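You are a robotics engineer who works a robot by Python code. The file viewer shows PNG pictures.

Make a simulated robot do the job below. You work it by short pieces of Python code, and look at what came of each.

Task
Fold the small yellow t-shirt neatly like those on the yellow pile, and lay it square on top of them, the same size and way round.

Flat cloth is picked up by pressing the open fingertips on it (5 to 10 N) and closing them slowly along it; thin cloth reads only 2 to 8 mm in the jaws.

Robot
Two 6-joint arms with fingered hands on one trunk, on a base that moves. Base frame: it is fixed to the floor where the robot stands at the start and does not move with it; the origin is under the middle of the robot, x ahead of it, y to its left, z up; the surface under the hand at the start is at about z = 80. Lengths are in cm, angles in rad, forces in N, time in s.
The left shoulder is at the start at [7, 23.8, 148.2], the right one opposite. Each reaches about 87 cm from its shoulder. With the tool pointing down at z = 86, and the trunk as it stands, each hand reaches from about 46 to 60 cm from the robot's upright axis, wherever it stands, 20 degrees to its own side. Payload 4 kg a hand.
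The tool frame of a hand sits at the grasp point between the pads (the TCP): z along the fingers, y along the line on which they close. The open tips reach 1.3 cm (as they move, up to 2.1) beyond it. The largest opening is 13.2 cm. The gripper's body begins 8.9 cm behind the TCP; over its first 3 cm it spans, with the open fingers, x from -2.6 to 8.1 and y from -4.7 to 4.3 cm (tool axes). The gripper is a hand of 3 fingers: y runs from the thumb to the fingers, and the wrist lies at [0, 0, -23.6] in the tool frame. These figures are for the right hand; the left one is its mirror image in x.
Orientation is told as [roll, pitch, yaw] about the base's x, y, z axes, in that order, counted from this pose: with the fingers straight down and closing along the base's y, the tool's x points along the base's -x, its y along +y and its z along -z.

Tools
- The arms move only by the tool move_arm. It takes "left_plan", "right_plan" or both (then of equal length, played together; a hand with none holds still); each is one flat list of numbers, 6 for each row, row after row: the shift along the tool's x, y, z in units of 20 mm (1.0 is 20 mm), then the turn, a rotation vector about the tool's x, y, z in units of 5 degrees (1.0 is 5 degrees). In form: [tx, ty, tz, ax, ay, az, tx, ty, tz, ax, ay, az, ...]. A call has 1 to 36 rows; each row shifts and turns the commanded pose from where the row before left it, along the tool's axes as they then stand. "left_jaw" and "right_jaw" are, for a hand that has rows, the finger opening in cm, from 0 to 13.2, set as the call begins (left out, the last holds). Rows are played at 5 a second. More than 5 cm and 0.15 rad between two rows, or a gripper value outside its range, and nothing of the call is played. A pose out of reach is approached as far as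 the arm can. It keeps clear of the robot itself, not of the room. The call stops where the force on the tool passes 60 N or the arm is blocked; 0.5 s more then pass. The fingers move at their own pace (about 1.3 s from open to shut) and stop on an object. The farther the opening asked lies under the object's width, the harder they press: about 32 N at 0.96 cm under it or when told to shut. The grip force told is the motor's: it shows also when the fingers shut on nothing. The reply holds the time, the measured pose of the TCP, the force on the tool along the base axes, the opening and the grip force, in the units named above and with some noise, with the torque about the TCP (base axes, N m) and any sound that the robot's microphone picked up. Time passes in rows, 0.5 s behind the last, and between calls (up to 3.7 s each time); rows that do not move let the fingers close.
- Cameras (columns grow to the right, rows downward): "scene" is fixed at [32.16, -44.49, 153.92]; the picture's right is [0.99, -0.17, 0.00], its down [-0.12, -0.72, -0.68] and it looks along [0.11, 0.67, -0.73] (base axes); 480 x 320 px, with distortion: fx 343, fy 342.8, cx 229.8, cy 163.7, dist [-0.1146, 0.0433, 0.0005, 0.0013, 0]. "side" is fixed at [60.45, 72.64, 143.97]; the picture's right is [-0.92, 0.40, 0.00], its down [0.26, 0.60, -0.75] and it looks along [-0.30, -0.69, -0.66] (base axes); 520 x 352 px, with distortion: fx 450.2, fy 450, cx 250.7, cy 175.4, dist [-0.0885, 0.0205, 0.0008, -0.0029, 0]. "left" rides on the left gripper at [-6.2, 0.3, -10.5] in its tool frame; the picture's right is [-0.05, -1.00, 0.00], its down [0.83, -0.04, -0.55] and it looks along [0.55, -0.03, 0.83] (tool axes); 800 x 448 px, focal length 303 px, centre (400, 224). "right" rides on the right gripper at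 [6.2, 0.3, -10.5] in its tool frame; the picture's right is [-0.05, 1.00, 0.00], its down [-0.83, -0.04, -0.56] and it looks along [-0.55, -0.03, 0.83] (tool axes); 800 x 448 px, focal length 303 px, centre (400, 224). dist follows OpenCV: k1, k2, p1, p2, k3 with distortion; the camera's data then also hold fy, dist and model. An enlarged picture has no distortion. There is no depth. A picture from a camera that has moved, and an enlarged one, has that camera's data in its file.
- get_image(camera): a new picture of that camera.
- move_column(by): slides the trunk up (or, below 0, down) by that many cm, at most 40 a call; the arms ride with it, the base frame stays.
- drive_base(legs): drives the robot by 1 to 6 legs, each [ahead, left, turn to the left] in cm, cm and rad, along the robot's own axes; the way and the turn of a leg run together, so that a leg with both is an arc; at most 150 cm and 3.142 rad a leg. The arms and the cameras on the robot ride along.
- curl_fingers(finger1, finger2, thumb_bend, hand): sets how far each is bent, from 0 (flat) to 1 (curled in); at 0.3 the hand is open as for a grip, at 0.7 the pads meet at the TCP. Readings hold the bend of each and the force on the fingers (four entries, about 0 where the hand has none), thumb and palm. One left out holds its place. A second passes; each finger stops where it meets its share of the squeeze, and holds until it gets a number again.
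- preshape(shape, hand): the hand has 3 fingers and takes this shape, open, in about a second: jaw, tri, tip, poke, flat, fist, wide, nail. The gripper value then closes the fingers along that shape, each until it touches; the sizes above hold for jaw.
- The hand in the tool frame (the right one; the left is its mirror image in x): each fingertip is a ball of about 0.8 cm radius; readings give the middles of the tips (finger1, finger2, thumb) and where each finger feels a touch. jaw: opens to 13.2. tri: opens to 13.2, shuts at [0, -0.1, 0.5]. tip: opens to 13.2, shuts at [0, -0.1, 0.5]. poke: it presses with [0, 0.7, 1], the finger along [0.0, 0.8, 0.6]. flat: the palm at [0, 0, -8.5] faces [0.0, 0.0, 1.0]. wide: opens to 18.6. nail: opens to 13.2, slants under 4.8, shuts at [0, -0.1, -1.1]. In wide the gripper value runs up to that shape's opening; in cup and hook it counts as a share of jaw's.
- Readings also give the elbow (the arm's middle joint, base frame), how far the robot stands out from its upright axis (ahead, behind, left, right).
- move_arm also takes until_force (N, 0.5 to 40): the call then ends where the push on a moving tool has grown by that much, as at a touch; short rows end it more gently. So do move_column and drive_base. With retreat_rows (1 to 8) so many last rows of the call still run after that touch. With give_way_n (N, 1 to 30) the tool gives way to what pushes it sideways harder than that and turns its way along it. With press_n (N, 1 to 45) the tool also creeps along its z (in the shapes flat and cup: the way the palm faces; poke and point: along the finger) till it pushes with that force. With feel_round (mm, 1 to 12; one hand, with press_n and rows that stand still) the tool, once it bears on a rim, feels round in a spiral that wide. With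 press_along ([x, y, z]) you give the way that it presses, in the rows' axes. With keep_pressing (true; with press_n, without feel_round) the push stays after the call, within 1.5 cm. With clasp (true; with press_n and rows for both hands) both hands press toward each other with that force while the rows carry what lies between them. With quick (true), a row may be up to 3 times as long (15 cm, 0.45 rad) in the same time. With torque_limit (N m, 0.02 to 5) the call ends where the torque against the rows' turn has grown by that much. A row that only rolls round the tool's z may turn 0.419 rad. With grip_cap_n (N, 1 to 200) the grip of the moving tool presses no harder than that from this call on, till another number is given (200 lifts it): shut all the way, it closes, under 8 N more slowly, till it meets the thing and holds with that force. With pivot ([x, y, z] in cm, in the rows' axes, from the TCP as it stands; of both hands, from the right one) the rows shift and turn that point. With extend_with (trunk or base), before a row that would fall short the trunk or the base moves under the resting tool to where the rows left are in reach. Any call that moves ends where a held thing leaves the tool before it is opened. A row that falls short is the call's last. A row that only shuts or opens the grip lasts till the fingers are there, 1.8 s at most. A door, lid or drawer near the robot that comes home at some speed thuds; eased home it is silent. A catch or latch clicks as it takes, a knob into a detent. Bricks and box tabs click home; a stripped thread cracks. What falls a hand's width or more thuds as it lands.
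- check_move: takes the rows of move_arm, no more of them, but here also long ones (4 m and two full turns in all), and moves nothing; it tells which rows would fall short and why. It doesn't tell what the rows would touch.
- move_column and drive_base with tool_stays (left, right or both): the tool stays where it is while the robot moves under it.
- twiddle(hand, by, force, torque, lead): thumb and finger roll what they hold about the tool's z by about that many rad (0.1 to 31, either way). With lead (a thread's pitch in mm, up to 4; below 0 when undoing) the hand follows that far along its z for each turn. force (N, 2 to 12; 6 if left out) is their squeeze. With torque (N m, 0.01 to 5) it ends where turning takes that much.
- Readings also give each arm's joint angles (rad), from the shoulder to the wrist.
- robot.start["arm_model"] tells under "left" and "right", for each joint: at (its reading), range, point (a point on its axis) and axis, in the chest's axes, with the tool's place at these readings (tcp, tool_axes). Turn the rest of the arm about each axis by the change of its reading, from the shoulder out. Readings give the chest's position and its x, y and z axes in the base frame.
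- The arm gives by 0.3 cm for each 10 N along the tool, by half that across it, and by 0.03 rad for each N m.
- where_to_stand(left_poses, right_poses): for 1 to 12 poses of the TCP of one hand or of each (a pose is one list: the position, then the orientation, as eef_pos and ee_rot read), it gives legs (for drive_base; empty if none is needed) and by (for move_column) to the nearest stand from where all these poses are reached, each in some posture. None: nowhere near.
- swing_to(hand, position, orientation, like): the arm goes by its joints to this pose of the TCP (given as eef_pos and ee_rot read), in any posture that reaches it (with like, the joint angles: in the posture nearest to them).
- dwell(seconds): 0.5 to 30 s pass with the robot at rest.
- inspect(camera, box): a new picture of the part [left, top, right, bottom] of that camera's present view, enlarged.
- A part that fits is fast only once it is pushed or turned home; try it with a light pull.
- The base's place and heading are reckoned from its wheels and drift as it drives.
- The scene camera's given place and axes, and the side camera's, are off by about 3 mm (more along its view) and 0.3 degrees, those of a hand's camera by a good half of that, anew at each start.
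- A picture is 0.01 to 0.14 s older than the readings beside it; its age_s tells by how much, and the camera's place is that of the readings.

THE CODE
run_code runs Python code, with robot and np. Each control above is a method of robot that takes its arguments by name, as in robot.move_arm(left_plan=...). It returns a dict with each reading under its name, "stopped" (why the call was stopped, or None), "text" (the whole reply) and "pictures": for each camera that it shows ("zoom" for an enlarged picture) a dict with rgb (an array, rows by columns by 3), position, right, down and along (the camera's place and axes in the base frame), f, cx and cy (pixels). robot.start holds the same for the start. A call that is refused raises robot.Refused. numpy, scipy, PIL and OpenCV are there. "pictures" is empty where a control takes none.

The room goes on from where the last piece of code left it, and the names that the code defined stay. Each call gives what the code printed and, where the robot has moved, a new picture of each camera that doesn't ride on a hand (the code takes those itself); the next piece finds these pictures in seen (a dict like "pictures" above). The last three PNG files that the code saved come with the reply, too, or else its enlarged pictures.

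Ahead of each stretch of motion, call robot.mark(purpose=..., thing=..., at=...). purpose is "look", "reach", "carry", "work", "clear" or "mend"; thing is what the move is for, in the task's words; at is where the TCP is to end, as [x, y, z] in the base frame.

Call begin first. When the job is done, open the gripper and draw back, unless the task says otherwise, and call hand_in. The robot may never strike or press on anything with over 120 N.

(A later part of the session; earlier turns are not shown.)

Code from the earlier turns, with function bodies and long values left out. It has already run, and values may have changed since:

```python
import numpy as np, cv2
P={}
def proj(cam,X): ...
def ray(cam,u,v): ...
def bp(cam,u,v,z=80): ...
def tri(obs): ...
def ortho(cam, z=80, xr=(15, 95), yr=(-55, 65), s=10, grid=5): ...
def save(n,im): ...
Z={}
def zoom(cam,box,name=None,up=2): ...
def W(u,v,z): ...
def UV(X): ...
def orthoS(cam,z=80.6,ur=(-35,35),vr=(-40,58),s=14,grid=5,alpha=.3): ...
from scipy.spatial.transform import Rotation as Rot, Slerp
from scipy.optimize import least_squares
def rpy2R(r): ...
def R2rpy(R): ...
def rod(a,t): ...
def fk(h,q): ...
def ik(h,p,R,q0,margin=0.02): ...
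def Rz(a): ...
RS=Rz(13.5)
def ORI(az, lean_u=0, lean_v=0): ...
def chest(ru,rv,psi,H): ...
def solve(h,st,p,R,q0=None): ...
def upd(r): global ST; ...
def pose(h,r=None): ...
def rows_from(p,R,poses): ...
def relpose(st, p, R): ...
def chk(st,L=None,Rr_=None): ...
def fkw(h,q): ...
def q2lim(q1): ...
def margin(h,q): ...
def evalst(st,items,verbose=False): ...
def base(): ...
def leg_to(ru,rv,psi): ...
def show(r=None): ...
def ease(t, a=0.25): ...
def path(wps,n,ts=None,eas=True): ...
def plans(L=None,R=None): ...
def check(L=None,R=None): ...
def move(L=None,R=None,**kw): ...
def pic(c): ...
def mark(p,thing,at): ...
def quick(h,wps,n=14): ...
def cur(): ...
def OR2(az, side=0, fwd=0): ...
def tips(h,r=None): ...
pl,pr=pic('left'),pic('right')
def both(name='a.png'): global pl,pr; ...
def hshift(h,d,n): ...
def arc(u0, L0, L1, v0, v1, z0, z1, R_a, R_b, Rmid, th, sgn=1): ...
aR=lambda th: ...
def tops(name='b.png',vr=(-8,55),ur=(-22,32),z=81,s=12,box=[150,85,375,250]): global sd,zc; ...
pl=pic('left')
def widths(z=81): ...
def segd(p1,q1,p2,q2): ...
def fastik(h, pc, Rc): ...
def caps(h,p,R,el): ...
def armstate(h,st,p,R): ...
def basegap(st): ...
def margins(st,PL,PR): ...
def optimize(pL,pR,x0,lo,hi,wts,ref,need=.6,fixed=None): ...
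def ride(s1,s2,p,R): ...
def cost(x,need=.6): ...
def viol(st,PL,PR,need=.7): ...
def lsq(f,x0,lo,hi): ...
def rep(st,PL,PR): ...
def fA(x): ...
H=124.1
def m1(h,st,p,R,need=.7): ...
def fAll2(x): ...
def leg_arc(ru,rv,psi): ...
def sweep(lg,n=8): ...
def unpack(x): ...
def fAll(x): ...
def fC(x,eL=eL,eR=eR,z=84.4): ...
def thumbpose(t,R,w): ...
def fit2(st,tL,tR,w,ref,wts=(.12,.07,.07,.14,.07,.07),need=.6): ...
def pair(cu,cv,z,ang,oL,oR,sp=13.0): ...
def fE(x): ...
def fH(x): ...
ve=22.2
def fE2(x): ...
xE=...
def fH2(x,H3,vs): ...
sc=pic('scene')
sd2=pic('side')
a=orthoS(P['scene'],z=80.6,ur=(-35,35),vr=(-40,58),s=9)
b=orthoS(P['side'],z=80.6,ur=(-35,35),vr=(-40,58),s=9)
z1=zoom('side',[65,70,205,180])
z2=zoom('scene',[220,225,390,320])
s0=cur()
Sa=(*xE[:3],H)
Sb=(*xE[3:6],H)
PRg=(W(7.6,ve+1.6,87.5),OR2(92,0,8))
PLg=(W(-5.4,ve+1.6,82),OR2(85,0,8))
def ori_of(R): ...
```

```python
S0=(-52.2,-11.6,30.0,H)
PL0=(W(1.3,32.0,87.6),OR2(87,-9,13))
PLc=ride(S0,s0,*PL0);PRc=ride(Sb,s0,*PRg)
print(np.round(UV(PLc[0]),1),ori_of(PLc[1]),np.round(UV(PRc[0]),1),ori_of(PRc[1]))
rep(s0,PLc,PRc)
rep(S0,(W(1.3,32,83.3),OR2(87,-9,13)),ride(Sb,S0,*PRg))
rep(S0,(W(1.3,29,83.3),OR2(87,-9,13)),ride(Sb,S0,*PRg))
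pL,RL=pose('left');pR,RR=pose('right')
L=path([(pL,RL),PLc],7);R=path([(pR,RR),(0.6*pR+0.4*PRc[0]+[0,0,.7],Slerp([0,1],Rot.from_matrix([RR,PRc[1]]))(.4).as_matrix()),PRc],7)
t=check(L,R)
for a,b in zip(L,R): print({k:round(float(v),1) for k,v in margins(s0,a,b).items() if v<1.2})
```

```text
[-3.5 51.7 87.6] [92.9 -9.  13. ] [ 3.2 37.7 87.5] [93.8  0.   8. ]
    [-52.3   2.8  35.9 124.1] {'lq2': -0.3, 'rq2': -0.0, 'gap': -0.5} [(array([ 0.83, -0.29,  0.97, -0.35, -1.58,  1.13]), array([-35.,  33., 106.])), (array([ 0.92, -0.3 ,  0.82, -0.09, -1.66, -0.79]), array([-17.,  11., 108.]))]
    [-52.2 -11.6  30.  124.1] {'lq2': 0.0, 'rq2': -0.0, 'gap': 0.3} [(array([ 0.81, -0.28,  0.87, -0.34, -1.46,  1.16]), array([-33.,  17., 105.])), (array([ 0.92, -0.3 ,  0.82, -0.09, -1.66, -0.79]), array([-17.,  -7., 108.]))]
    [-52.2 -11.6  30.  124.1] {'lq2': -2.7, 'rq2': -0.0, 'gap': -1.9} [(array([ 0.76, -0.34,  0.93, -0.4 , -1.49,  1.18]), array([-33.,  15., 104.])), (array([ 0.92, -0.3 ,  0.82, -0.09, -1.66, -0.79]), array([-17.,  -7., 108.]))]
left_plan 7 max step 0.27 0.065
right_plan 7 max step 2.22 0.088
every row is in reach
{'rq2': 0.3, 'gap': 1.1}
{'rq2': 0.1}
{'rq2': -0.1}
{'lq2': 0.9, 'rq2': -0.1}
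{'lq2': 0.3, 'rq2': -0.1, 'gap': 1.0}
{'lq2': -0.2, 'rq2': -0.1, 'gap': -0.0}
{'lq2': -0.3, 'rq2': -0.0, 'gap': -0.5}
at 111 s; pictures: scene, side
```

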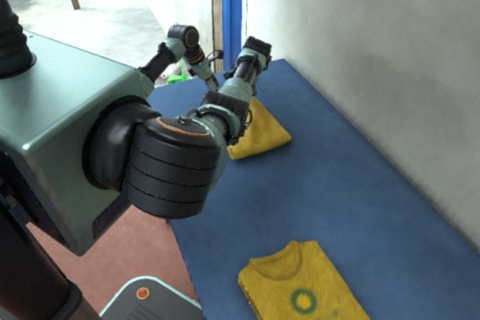

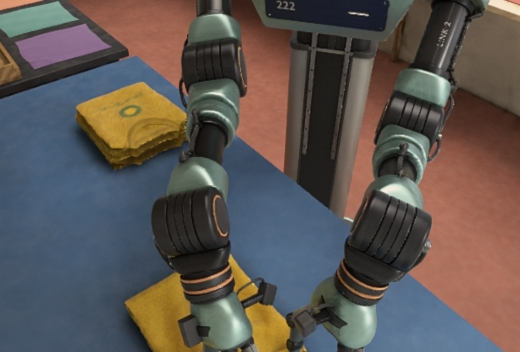

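```python
S0=(-52.4,-14.0,29.5,H)
oD=(87,-10,10)
PL0=(W(1.3,31.6,87.6),OR2(*oD))
PRg2=(W(7.6,ve-1.0,87.5),OR2(92,0,8))
PLc=ride(S0,s0,*PL0);PRc=ride(Sb,s0,*PRg2)
print(np.round(UV(PLc[0]),1),ori_of(PLc[1]),np.round(UV(PRc[0]),1),ori_of(PRc[1]))
rep(s0,PLc,PRc)
rep(S0,(W(1.3,31.6,83.3),OR2(*oD)),ride(Sb,S0,*PRg2))
rep(S0,(W(1.3,28.6,83.3),OR2(*oD)),ride(Sb,S0,*PRg2))
L=path([(pL,RL),PLc],7);R=path([(pR,RR),(0.6*pR+0.4*PRc[0]+[0,0,.7],Slerp([0,1],Rot.from_matrix([RR,PRc[1]]))(.4).as_matrix()),PRc],7)
t=check(L,R)
for a,b in zip(L,R): print({k:round(float(v),1) for k,v in margins(s0,a,b).items() if v<1.2})
if 'short' not in t:
    mark('reach','small yellow t-shirt',PL0[0])
    move(L,R)
    lg=leg_arc(*S0[:3]);print(lg);sweep(lg)
    both()
```

```text
[-4.  54.1 87.6] [ 93.4 -10.   10. ] [ 3.3 35.1 87.5] [93.8  0.   8. ]
    [-52.3   2.8  35.9 124.1] {'rq2': 0.0} [(array([ 0.86, -0.22,  0.93, -0.23, -1.57,  1.11]), array([-36.,  35., 106.])), (array([ 0.83, -0.28,  0.99, -0.09, -1.74, -0.83]), array([-18.,   9., 106.]))]
    [-52.4 -14.   29.5 124.1] {'rq2': 0.0} [(array([ 0.85, -0.21,  0.82, -0.23, -1.45,  1.13]), array([-33.,  17., 106.])), (array([ 0.83, -0.28,  0.99, -0.09, -1.74, -0.83]), array([-18., -11., 106.]))]
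    [-52.4 -14.   29.5 124.1] {'lq2': 0.4, 'rq2': 0.0} [(array([ 0.8 , -0.27,  0.9 , -0.28, -1.48,  1.15]), array([-33.,  15., 105.])), (array([ 0.83, -0.28,  0.99, -0.09, -1.74, -0.83]), array([-18., -11., 106.]))]
left_plan 7 max step 0.62 0.058
right_plan 7 max step 2.68 0.088
every row is in reach
{'rq2': 0.3}
{'rq2': -0.0}
{'rq2': -0.2}
{'rq2': -0.2}
{'rq2': -0.1}
{'rq2': -0.0}
{'rq2': 0.0}
t 113.3 stopped None
  left [-4.   54.07 87.59] F [0.7, 1.0, 0.7] w 4.54 gf 0.0 ff [0.0, 0.1, 0.0, 0.0, 0.0, 0.0] q [0.845, -0.232, 0.0, 0.969, -0.243, -1.587, 1.112]
  right [ 3.39 35.11 87.63] F [0.1, -0.1, -0.1] w 4.58 gf 0.0 ff [0.0, 0.0, 0.0, 0.0, 0.1, 0.0] q [0.819, -0.281, 0.0, 1.021, -0.087, -1.763, -0.836]
  base [-52.27   2.84] 35.89 chest z 124.13
[-9.210073341091464, -14.110356785912785, -0.11150842164243824]
[-52.3   2.8  35.9] [33.7 14.9] [array([-4. , 54.1, 87.6]), array([ 3.4, 35.1, 87.6])]
[-52.2   0.7  35.1] [32.1 15. ] [array([-3.2, 51.3, 87.6]), array([ 3.9, 32.2, 87.6])]
[-52.1  -1.4  34.3] [30.5 15. ] [array([-2.4, 48.5, 87.6]), array([ 4.4, 29.3, 87.6])]
[-52.1  -3.5  33.5] [28.8 15.1] [array([-1.7, 45.7, 87.6]), array([ 4.9, 26.4, 87.6])]
[-52.1  -5.6  32.7] [27.2 15.2] [array([-1. , 42.9, 87.6]), array([ 5.3, 23.5, 87.6])]
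[-52.1  -7.7  31.9] [25.5 15.4] [array([-0.4, 40.1, 87.6]), array([ 5.6, 20.6, 87.6])]
[-52.2  -9.8  31.1] [23.7 15.6] [array([ 0.2, 37.2, 87.6]), array([ 6. , 17.7, 87.6])]
[-52.3 -11.9  30.3] [22.  15.8] [array([ 0.8, 34.4, 87.6]), array([ 6.3, 14.8, 87.6])]
[-52.4 -14.   29.5] [20.2 16. ] [array([ 1.3, 31.5, 87.6]), array([ 6.5, 11.9, 87.6])]
at 113 s; pictures: scene, side, a.png
```

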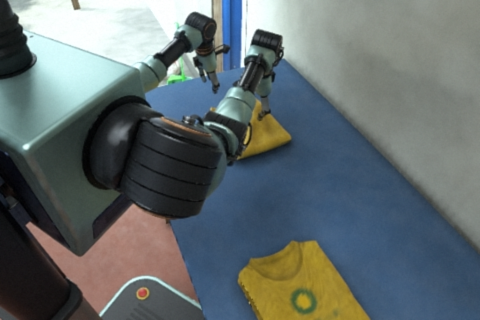

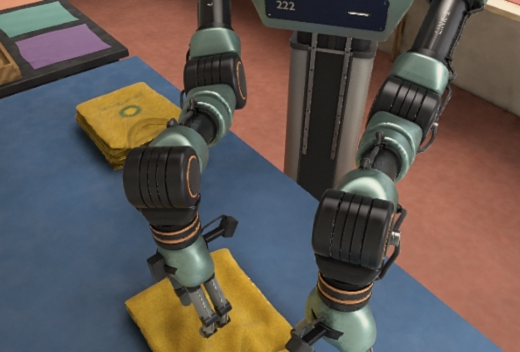

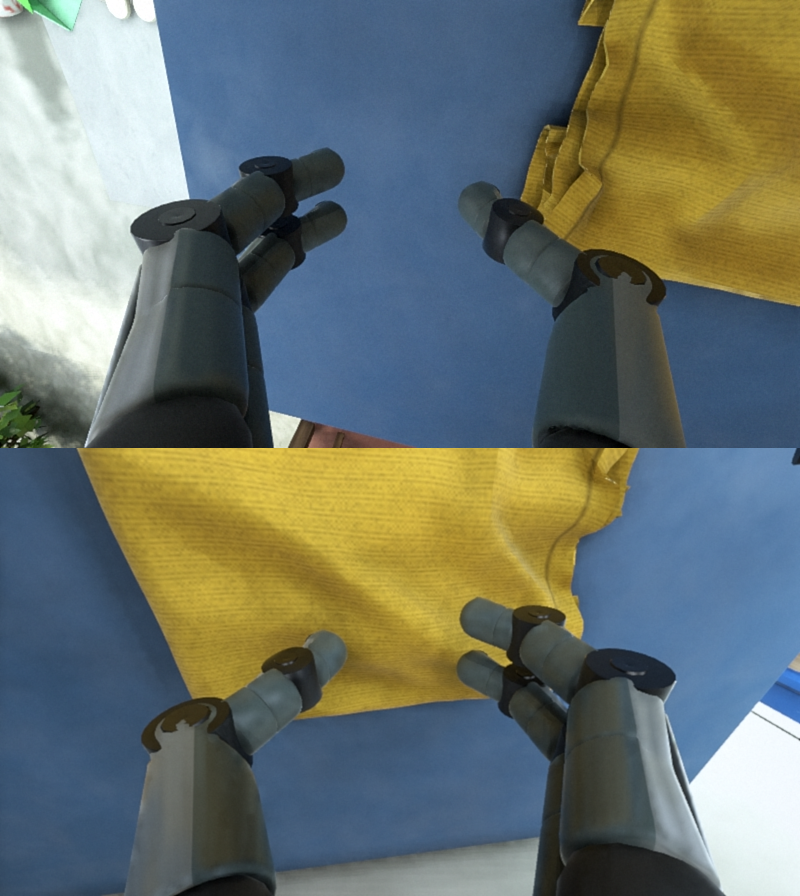

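```python
pl_prev,pr_prev=pl,pr
upd(robot.drive_base(legs=[lg]));show()
both();tops(vr=(10,55),ur=(-16,18),z=82,s=16)
save('c.png',np.hstack([orthoS(pl,z=82.3,ur=(-14,16),vr=(16,52),s=20,grid=2),orthoS(pr,z=82.3,ur=(-14,16),vr=(16,52),s=20,grid=2)]))
```

```text
t 115.4 stopped None
  left [ 1.35 31.08 87.58] F [0.7, 1.0, 0.2] w 4.54 gf 0.0 ff [0.1, 0.0, 0.1, 0.0, 0.1, 0.1] q [0.846, -0.23, 0.0, 0.965, -0.241, -1.585, 1.112]
  right [ 6.47 11.36 87.59] F [0.3, -0.1, 0.1] w 4.58 gf 0.0 ff [0.1, 0.0, 0.0, 0.1, 0.0, 0.0] q [0.819, -0.281, 0.0, 1.019, -0.087, -1.763, -0.836]
  base [-52.53 -14.39] 29.36 chest z 124.13
at 115 s; pictures: scene, side, a.png, b.png, c.png
```

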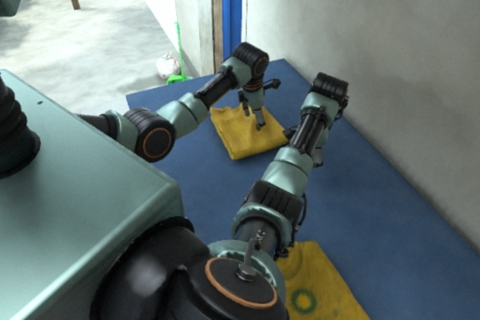

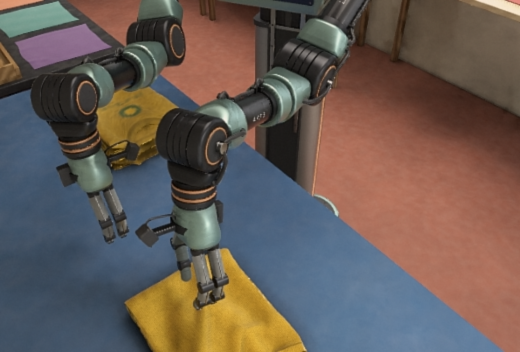

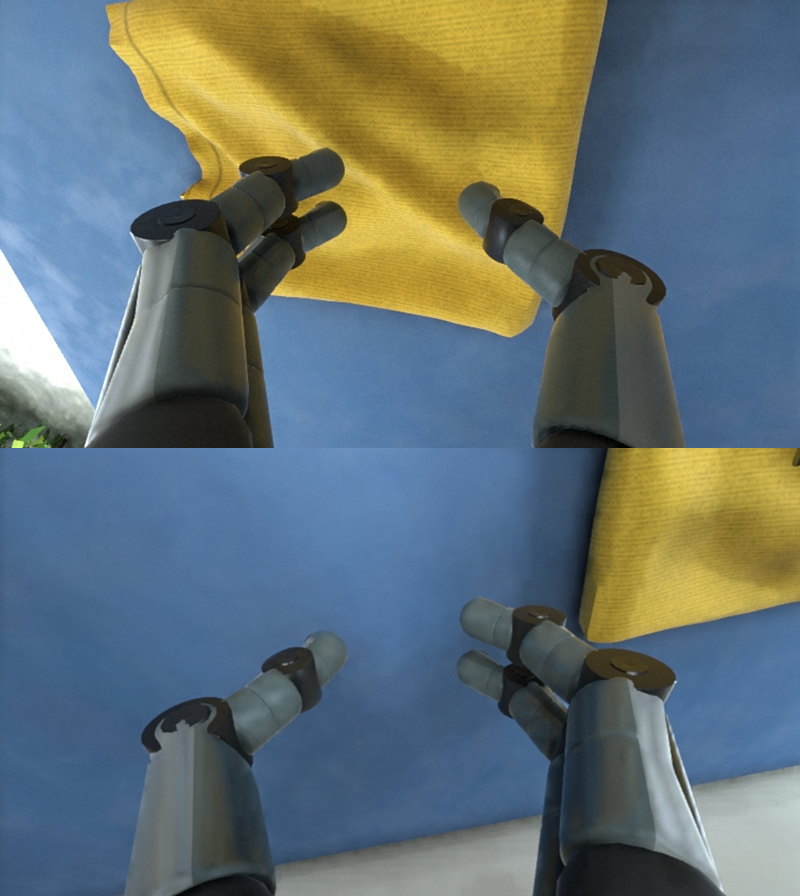

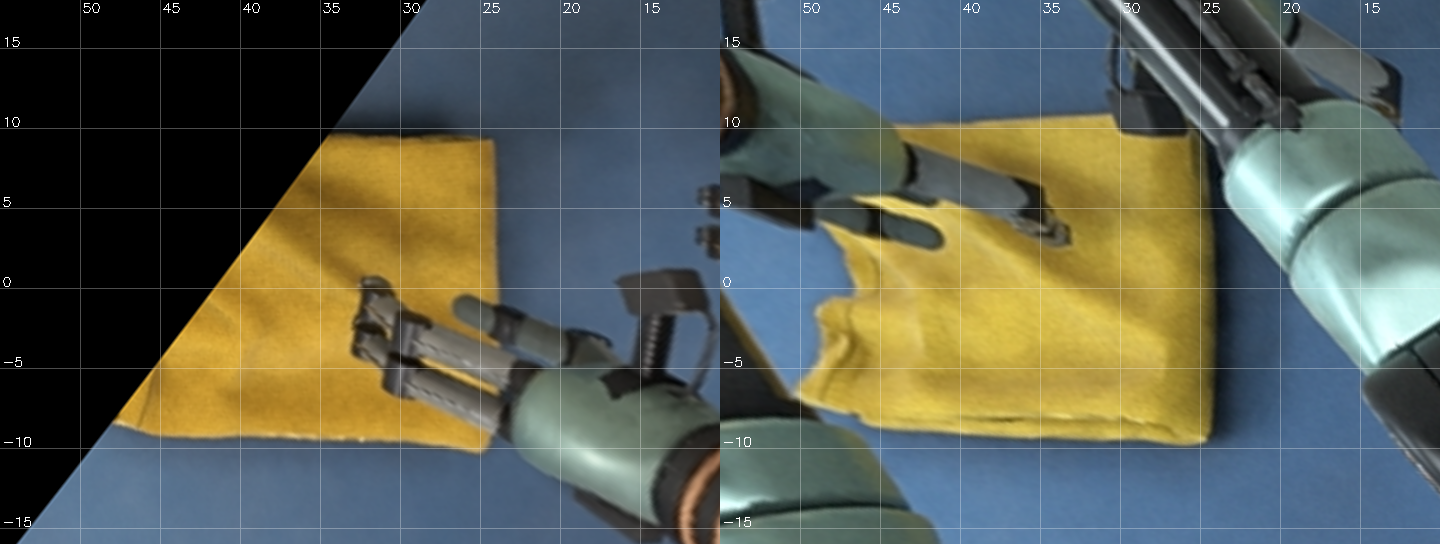

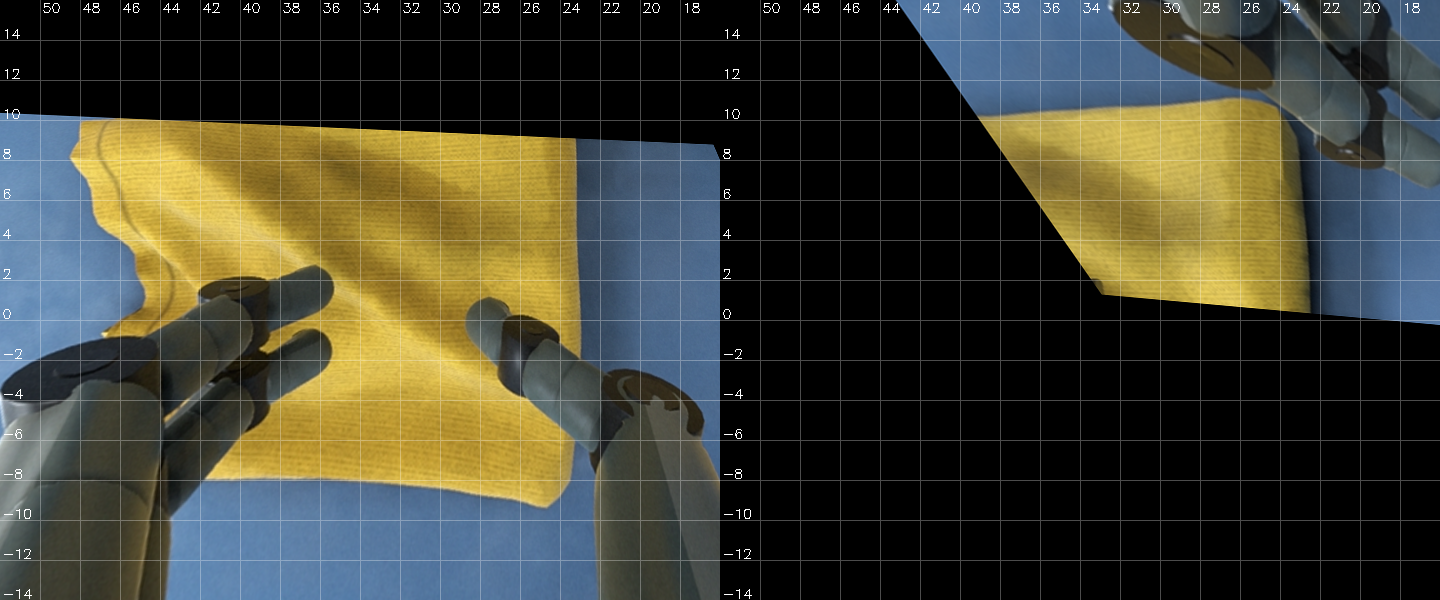

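```python
zc0=zoom('scene',[195,85,305,170]);pl0,pr0=pl,pr
pL,RL=pose('left')
T=(W(1.0,31.3,83.3),RL)
mark('reach','small yellow t-shirt',T[0])
L=path([(pL,RL),T],5)
r=move(L,None,until_force=3)
print(tips('left'))
both();zc1=zoom('scene',[195,85,305,170])
save('b.png',np.hstack([zc0['rgb'],zc1['rgb']]))
```

```text
t 117.5 stopped None
  left [ 1.   31.33 83.26] F [0.3, 0.1, 0.3] w 4.54 gf 0.0 ff [0.0, 0.0, 0.0, 0.0, 0.1, 0.1] q [0.817, -0.216, 0.0, 0.887, -0.234, -1.477, 1.122]
  right [ 6.47 11.37 87.6 ] F [0.0, 0.0, 0.1] w 4.58 gf 0.0 ff [0.0, 0.0, 0.0, 0.0, 0.0, 0.0] q [0.817, -0.281, 0.0, 1.021, -0.087, -1.763, -0.836]
  base [-52.53 -14.39] 29.36 chest z 124.13
[[2.420e+00 3.424e+01 8.348e+01]
 [8.000e-02 3.447e+01 8.316e+01]
 [9.200e-01 2.825e+01 8.241e+01]]
at 118 s; pictures: scene, side, a.png, b.png
```

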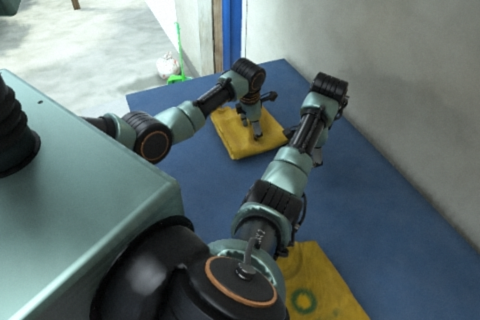

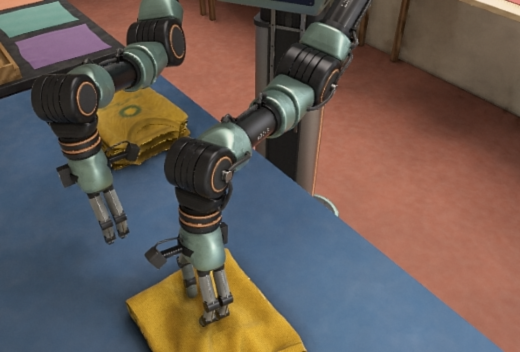

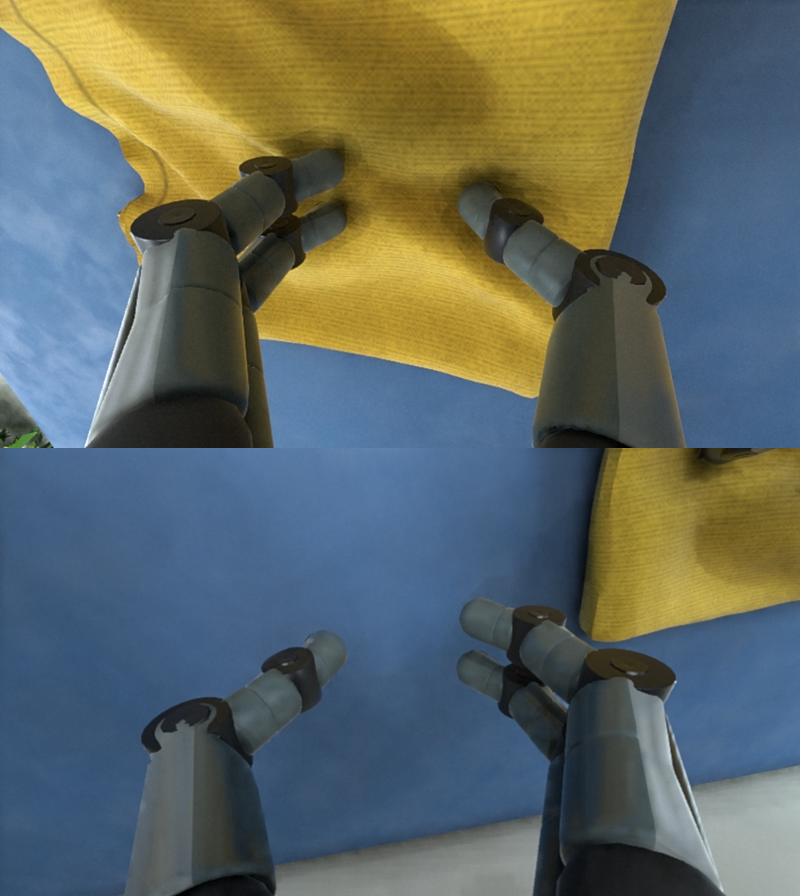

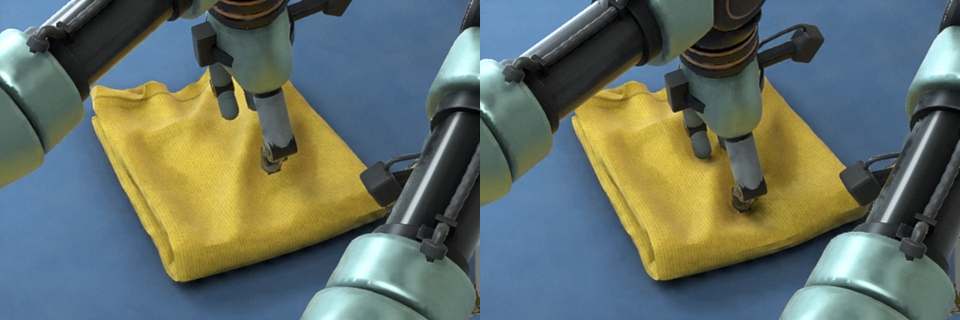

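```python
np.set_printoptions(suppress=True)
pL,RL=pose('left');pl1=pl
T=(W(1.0,28.6,82.9),RL)
mark('work','small yellow t-shirt',T[0])
L=path([(pL,RL),(W(1.0,30.6,83.0),RL),T],6)
r=move(L,None)
print(tips('left'))
both();zc2=zoom('scene',[195,85,305,170])
save('b.png',cv2.resize(np.hstack([zc1['rgb'],zc2['rgb']]),None,fx=1.6,fy=1.6,interpolation=cv2.INTER_CUBIC))
save('c.png',np.hstack([orthoS(pl1,z=82.3,ur=(-14,16),vr=(16,52),s=20,grid=2),orthoS(pl,z=82.3,ur=(-14,16),vr=(16,52),s=20,grid=2)]))
```

```text
t 119.0 stopped None
  left [ 1.   28.59 82.93] F [-0.1, 0.5, 0.0] w 4.49 gf 0.0 ff [0.0, 0.0, 0.0, 0.0, 0.0, 0.0] q [0.77, -0.269, 0.0, 0.942, -0.284, -1.492, 1.143]
  right [ 6.47 11.37 87.61] F [0.2, 0.1, 0.0] w 4.58 gf 0.0 ff [0.0, 0.0, 0.1, 0.0, 0.1, 0.1] q [0.819, -0.281, 0.0, 1.021, -0.087, -1.763, -0.836]
  base [-52.53 -14.39] 29.36 chest z 124.13
[[ 2.42 31.5  83.15]
 [ 0.13 31.81 82.83]
 [ 0.82 25.64 82.01]]
at 119 s; pictures: scene, side, a.png, b.png, c.png
```

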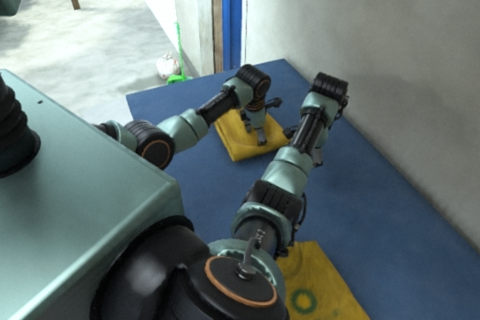

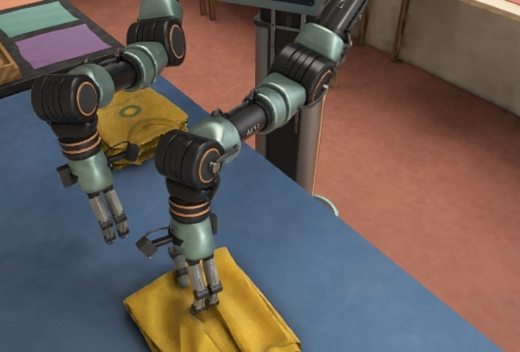

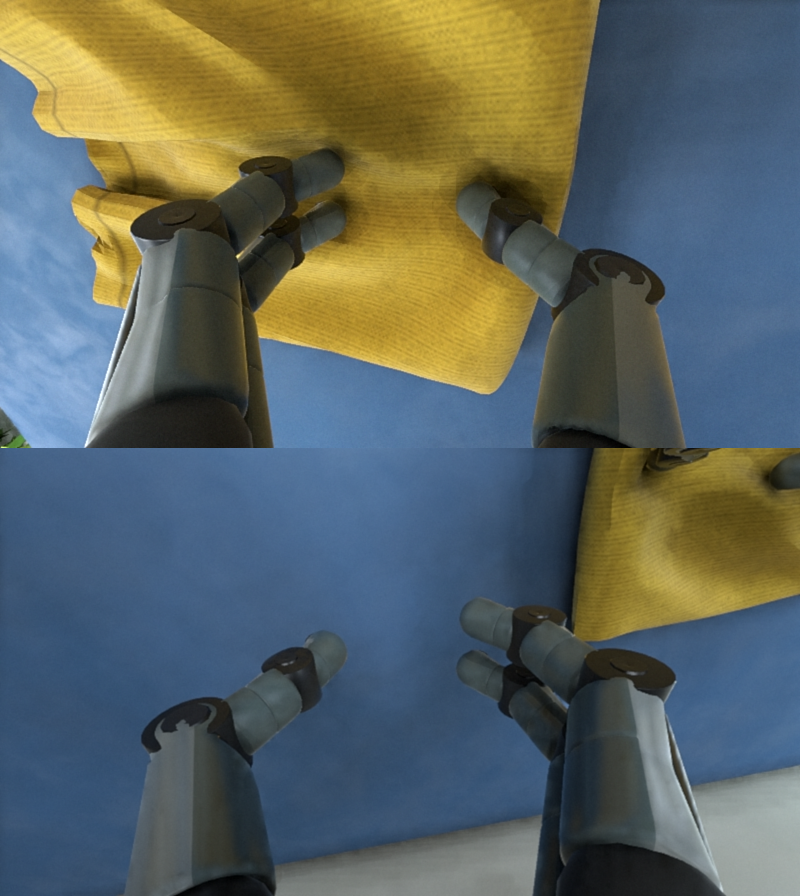

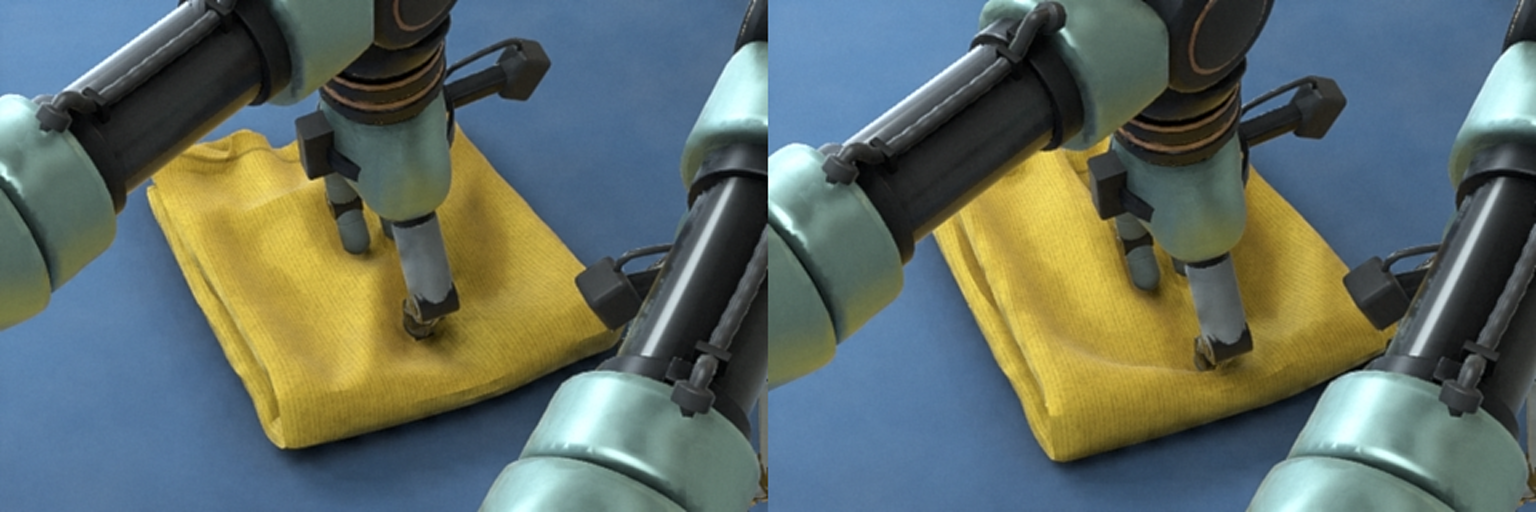

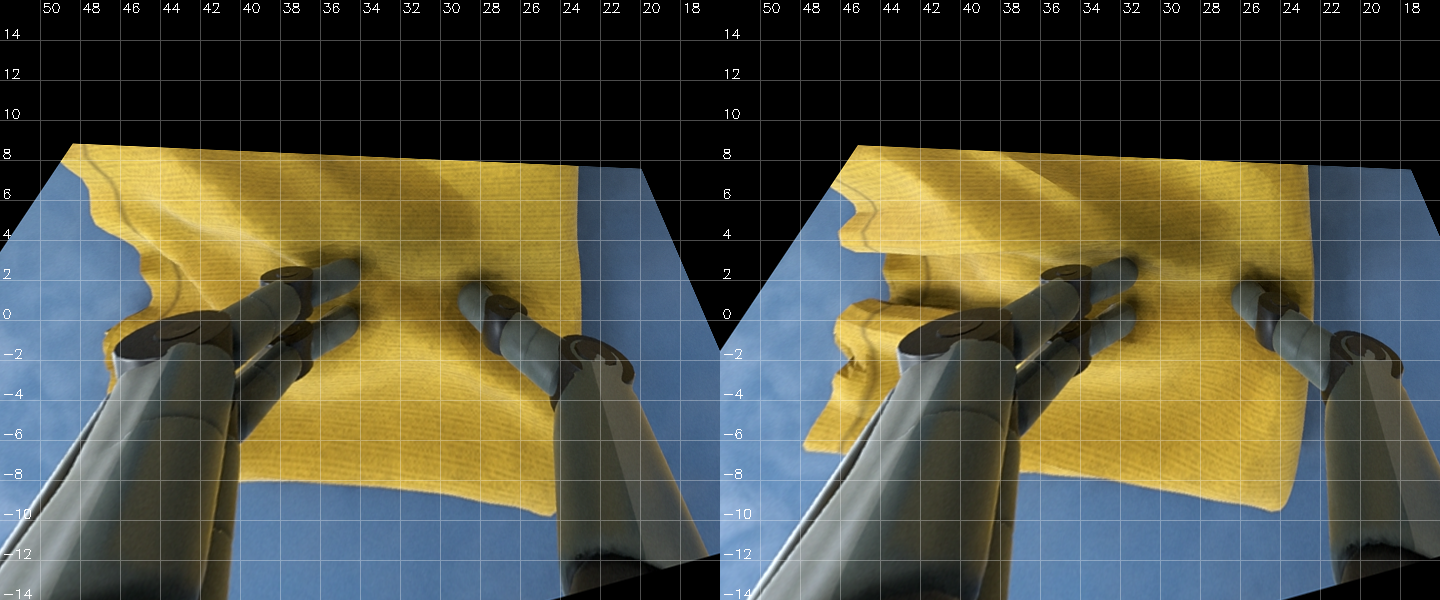

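```python
z1=zoom('side',[110,232,320,352]);z2=zoom('scene',[195,85,305,170])
save('a.png',cv2.resize(z1['rgb'],None,fx=2.2,fy=2.2,interpolation=cv2.INTER_CUBIC))
z3=zoom('left',[0,0,400,330])
save('b.png',cv2.resize(z3['rgb'],None,fx=1.6,fy=1.6,interpolation=cv2.INTER_CUBIC))
tops('c.png',vr=(15,55),ur=(-14,16),z=82,s=19)
```

```text
at 119 s; pictures: a.png, b.png, c.png
```

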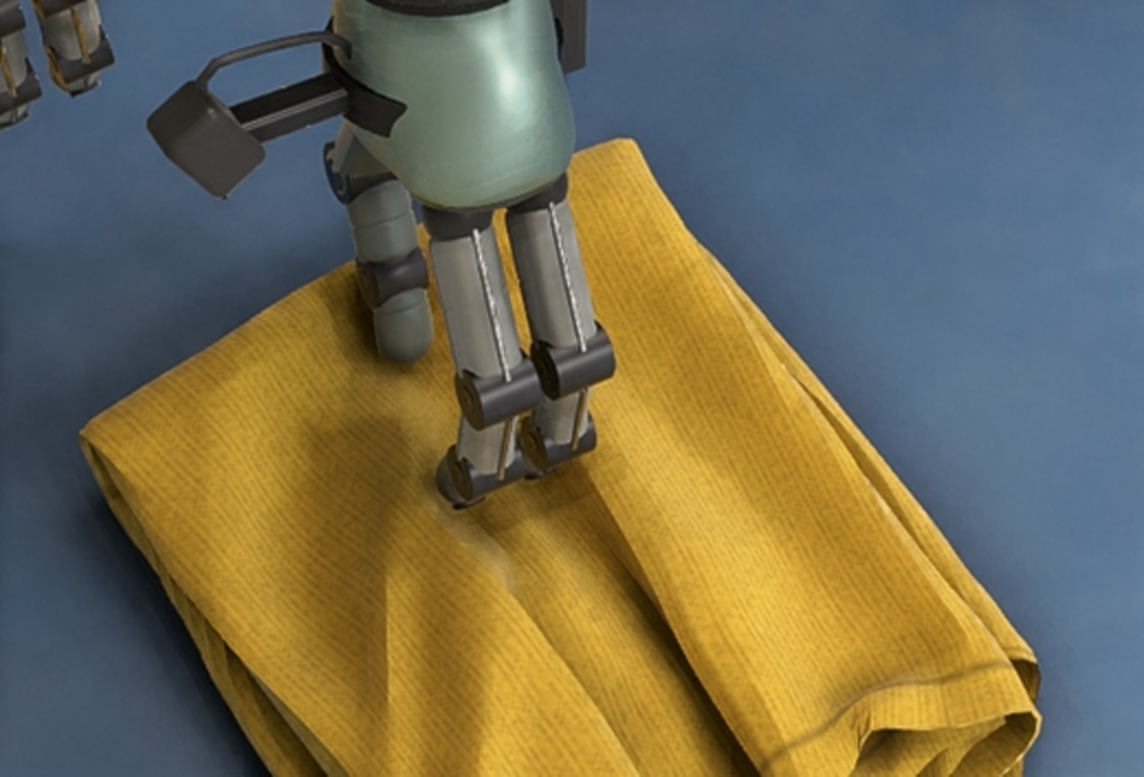

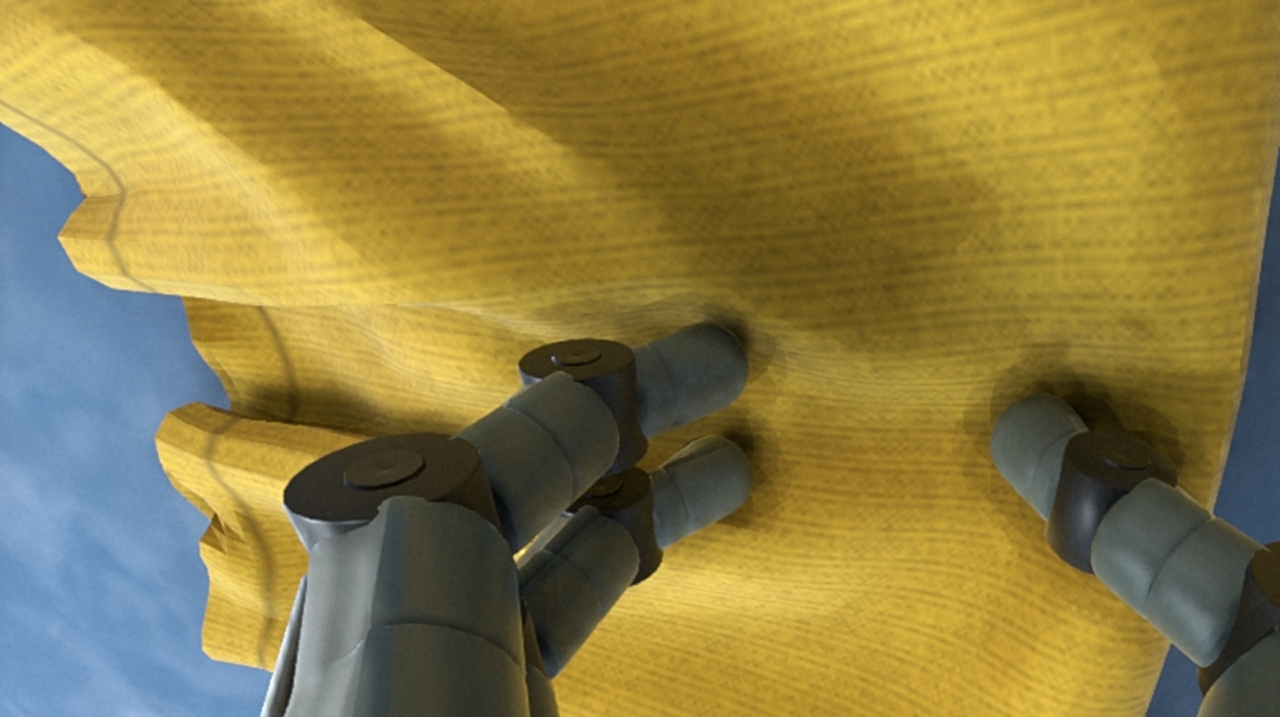

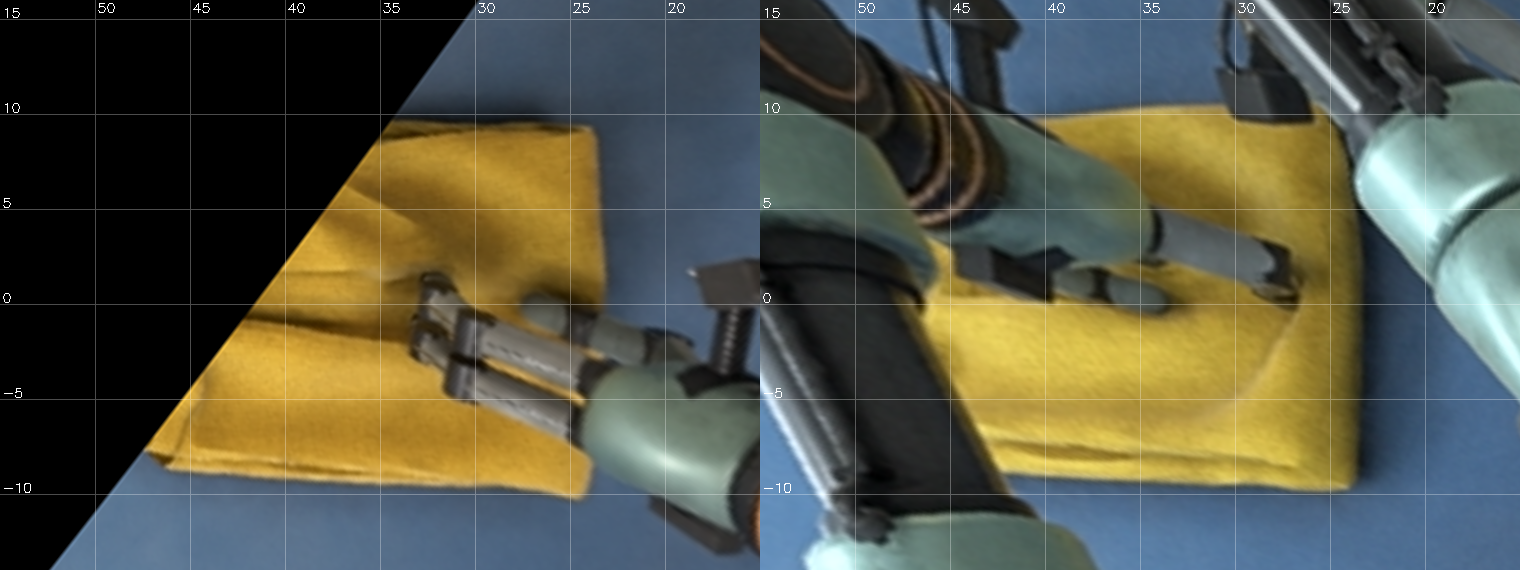

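```python
s0=cur();ve=22.5
Sa=(-52.9,-17.8,27.5,H)
PLa=(W(-5.5,ve+1.5,86.2),OR2(85,0,8))
PLc=ride(Sa,s0,*PLa);print(np.round(UV(PLc[0]),1),ori_of(PLc[1]))
pL,RL=pose('left')
L=path([(pL,RL),(W(0.3,28.7,85.4),RL),(W(-3,29,86.5),Slerp([0,1],Rot.from_matrix([RL,PLc[1]]))(.55).as_matrix()),PLc],7)
t=check(L,None)
if 'short' not in t:
    mark('reach','small yellow t-shirt',PLa[0])
    move(L,None,left_jaw=3.8)
    lg=leg_arc(*Sa[:3]);print(lg)
    upd(robot.drive_base(legs=[lg]));show()
    print(tips('left'))
    both();tops(vr=(15,55),ur=(-14,16),z=82,s=19)
    save('c.png',np.hstack([orthoS(pl,z=81.7,ur=(-14,16),vr=(16,52),s=20,grid=2),orthoS(pr,z=81.7,ur=(-14,16),vr=(16,52),s=20,grid=2)]))
```

```text
[-6.5 28.9 86.2] [86.9 -0.   8. ]
left_plan 7 max step 1.96 0.049
every row is in reach
t 120.3 stopped stopped in row 3 (left hand): the held thing left the tool; the commanded pose is now the measured one
  left [ 0.7  28.64 84.51] F [0.1, 0.2, 0.0] w 3.63 gf 0.1 ff [0.0, 0.0, 0.0, 0.0, 0.1, 0.0] q [0.761, -0.272, 0.0, 1.009, -0.286, -1.546, 1.126]
  right [ 6.51 11.39 87.56] F [0.1, 0.0, -0.3] w 4.58 gf 0.1 ff [0.1, 0.1, 0.1, 0.0, 0.0, 0.1] q [0.819, -0.281, 0.0, 1.019, -0.087, -1.763, -0.836]
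  base [-52.53 -14.39] 29.36 chest z 124.13
[-1.945184439666983, -2.8197244244634536, -0.03241500668232489]
t 121.8 stopped None
  left [ 1.61 23.33 84.53] F [0.1, 0.1, 0.1] w 3.67 gf 0.1 ff [0.1, 0.1, 0.0, 0.1, 0.0, 0.0] q [0.761, -0.272, 0.0, 1.007, -0.286, -1.546, 1.127]
  right [ 6.83  5.93 87.62] F [0.5, 0.5, 0.0] w 4.58 gf 0.1 ff [0.0, 0.1, 0.1, 0.0, 0.1, 0.0] q [0.817, -0.281, 0.0, 1.021, -0.087, -1.763, -0.836]
  base [-53.24 -17.38] 27.52 chest z 124.13
[[ 3.15 25.95 84.62]
 [ 0.68 26.13 84.37]
 [ 1.43 20.71 83.64]]
at 122 s; pictures: scene, side, a.png, b.png, c.png
```

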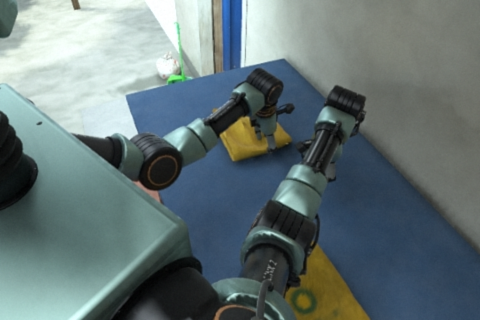

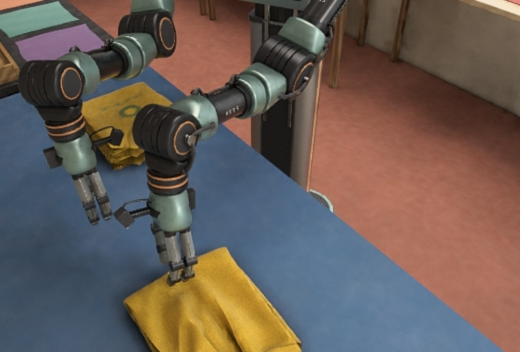

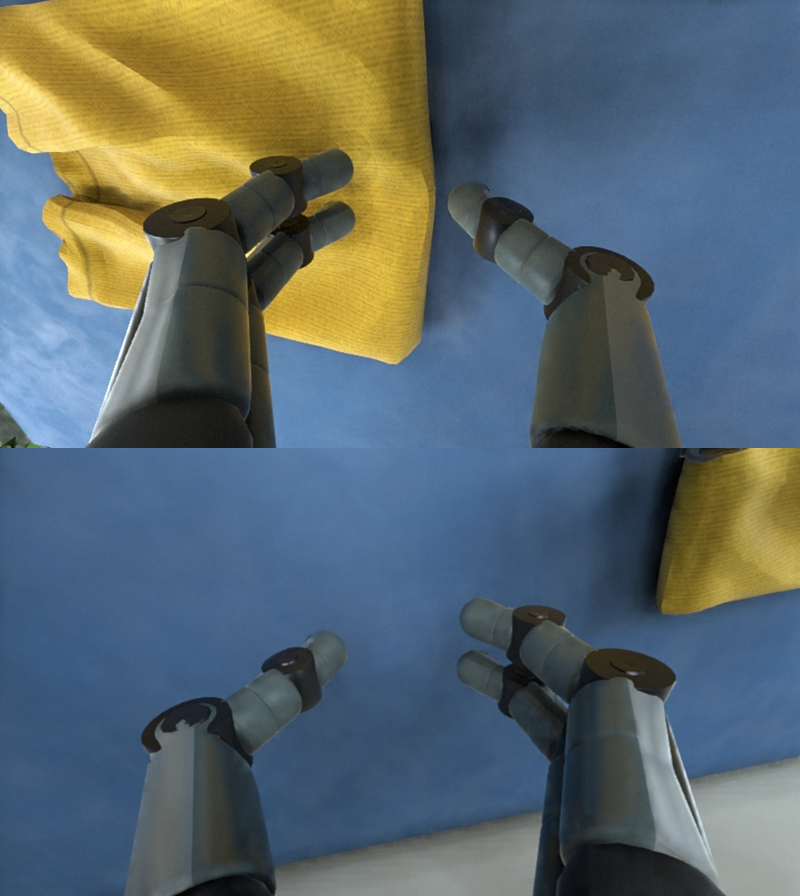

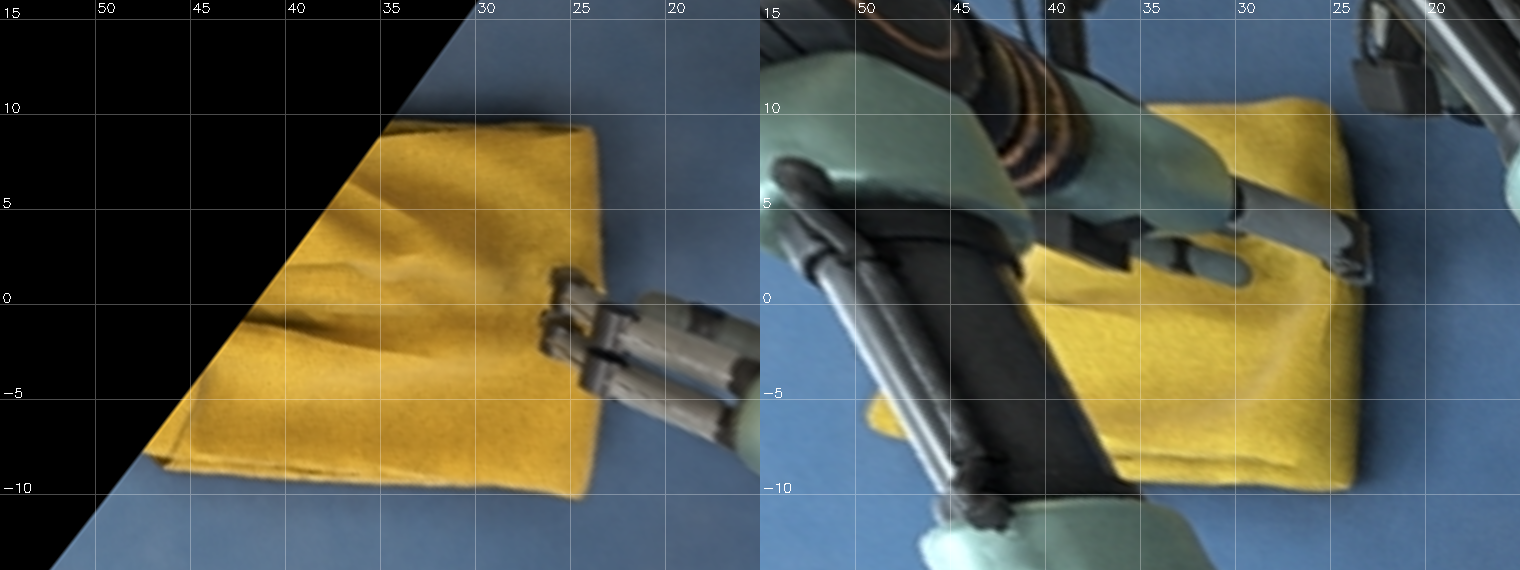

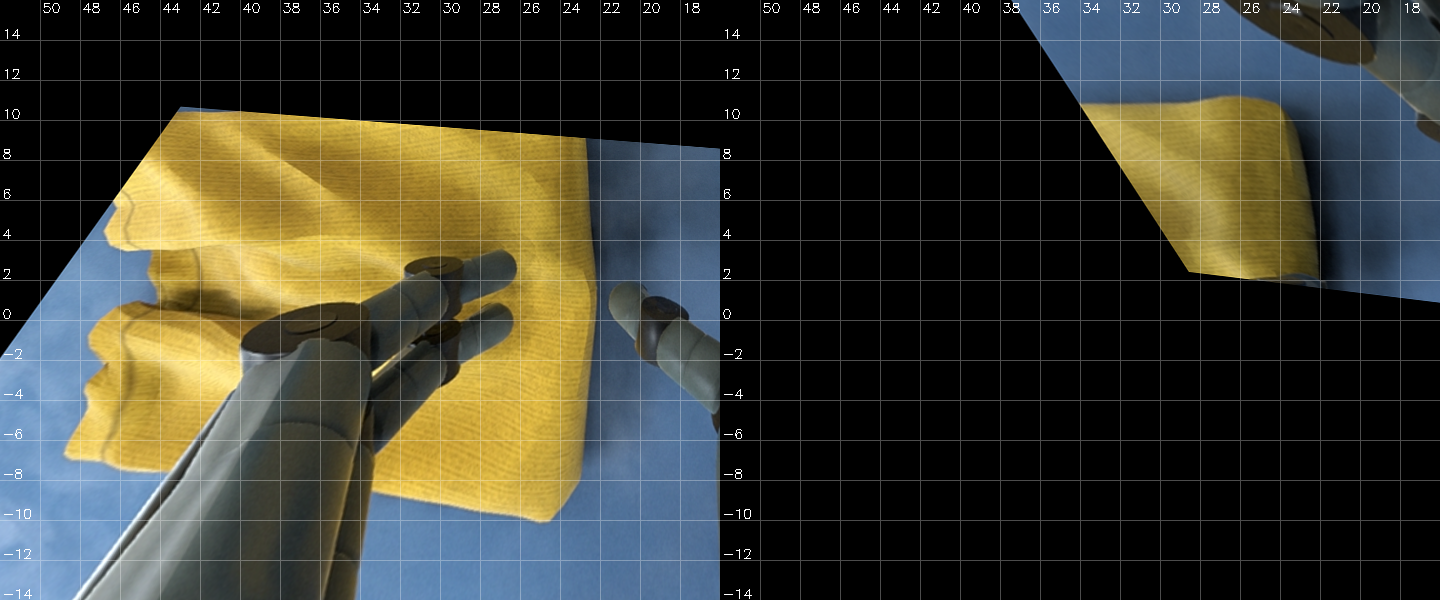

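```python
s0=cur()
X,e=tri([(pl0,512,337),(pl,399,364)]);print('near top corner',np.round(UV(X),2),e)
X,e=tri([(pr0,592,193),(pr,666,166)]);print('far corner',np.round(UV(X),2),e)
print(np.round(UV(pl['position']),1),np.round(UV(pr['position']),1))
for fw in (8,6,4):
    rep(s0,(W(-6.1,24.2,81.9),OR2(86,0,fw)),pose('right'))
pL,RL=pose('left');Rg=OR2(86,0,6)
L=path([(pL,RL),(W(-1.5,23.8,85.8),Slerp([0,1],Rot.from_matrix([RL,Rg]))(.45).as_matrix()),(W(-5.8,24.2,85.6),Rg),(W(-6.1,24.2,84.6),Rg)],7)
t=check(L+[(W(-6.1,24.2,81.7),Rg),(W(-6.0,25.9,81.7),Rg)],None)
```

```text
near top corner [-9.92 24.36 81.77] [0.06107755192732911, 0.06107755192732964]
far corner [12.04 26.31 80.17] [0.11379051242032207, 0.11379051242033486]
[ 5.6 21.3 95.8] [ 0.6  5.3 98.2]
    [-53.2 -17.4  27.5 124.1] {'lq2': 0.2, 'rq2': 0.7} [(array([ 0.65, -0.24,  1.13, -0.32, -1.73,  1.1 ]), array([-36.,  10., 101.])), (array([ 0.83, -0.27,  0.99, -0.07, -1.75, -0.84]), array([-18., -16., 106.]))]
    [-53.2 -17.4  27.5 124.1] {'lq2': 1.0, 'rq2': 0.7} [(array([ 0.67, -0.22,  1.11, -0.27, -1.74,  1.1 ]), array([-36.,  11., 101.])), (array([ 0.83, -0.27,  0.99, -0.07, -1.75, -0.84]), array([-18., -16., 106.]))]
    [-53.2 -17.4  27.5 124.1] {'rq2': 0.7} [(array([ 0.68, -0.21,  1.09, -0.23, -1.75,  1.1 ]), array([-36.,  11., 102.])), (array([ 0.83, -0.27,  0.99, -0.07, -1.75, -0.84]), array([-18., -16., 106.]))]
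left_plan 9 max step 2.9 0.041
every row is in reach
at 122 s; pictures: scene, side
```

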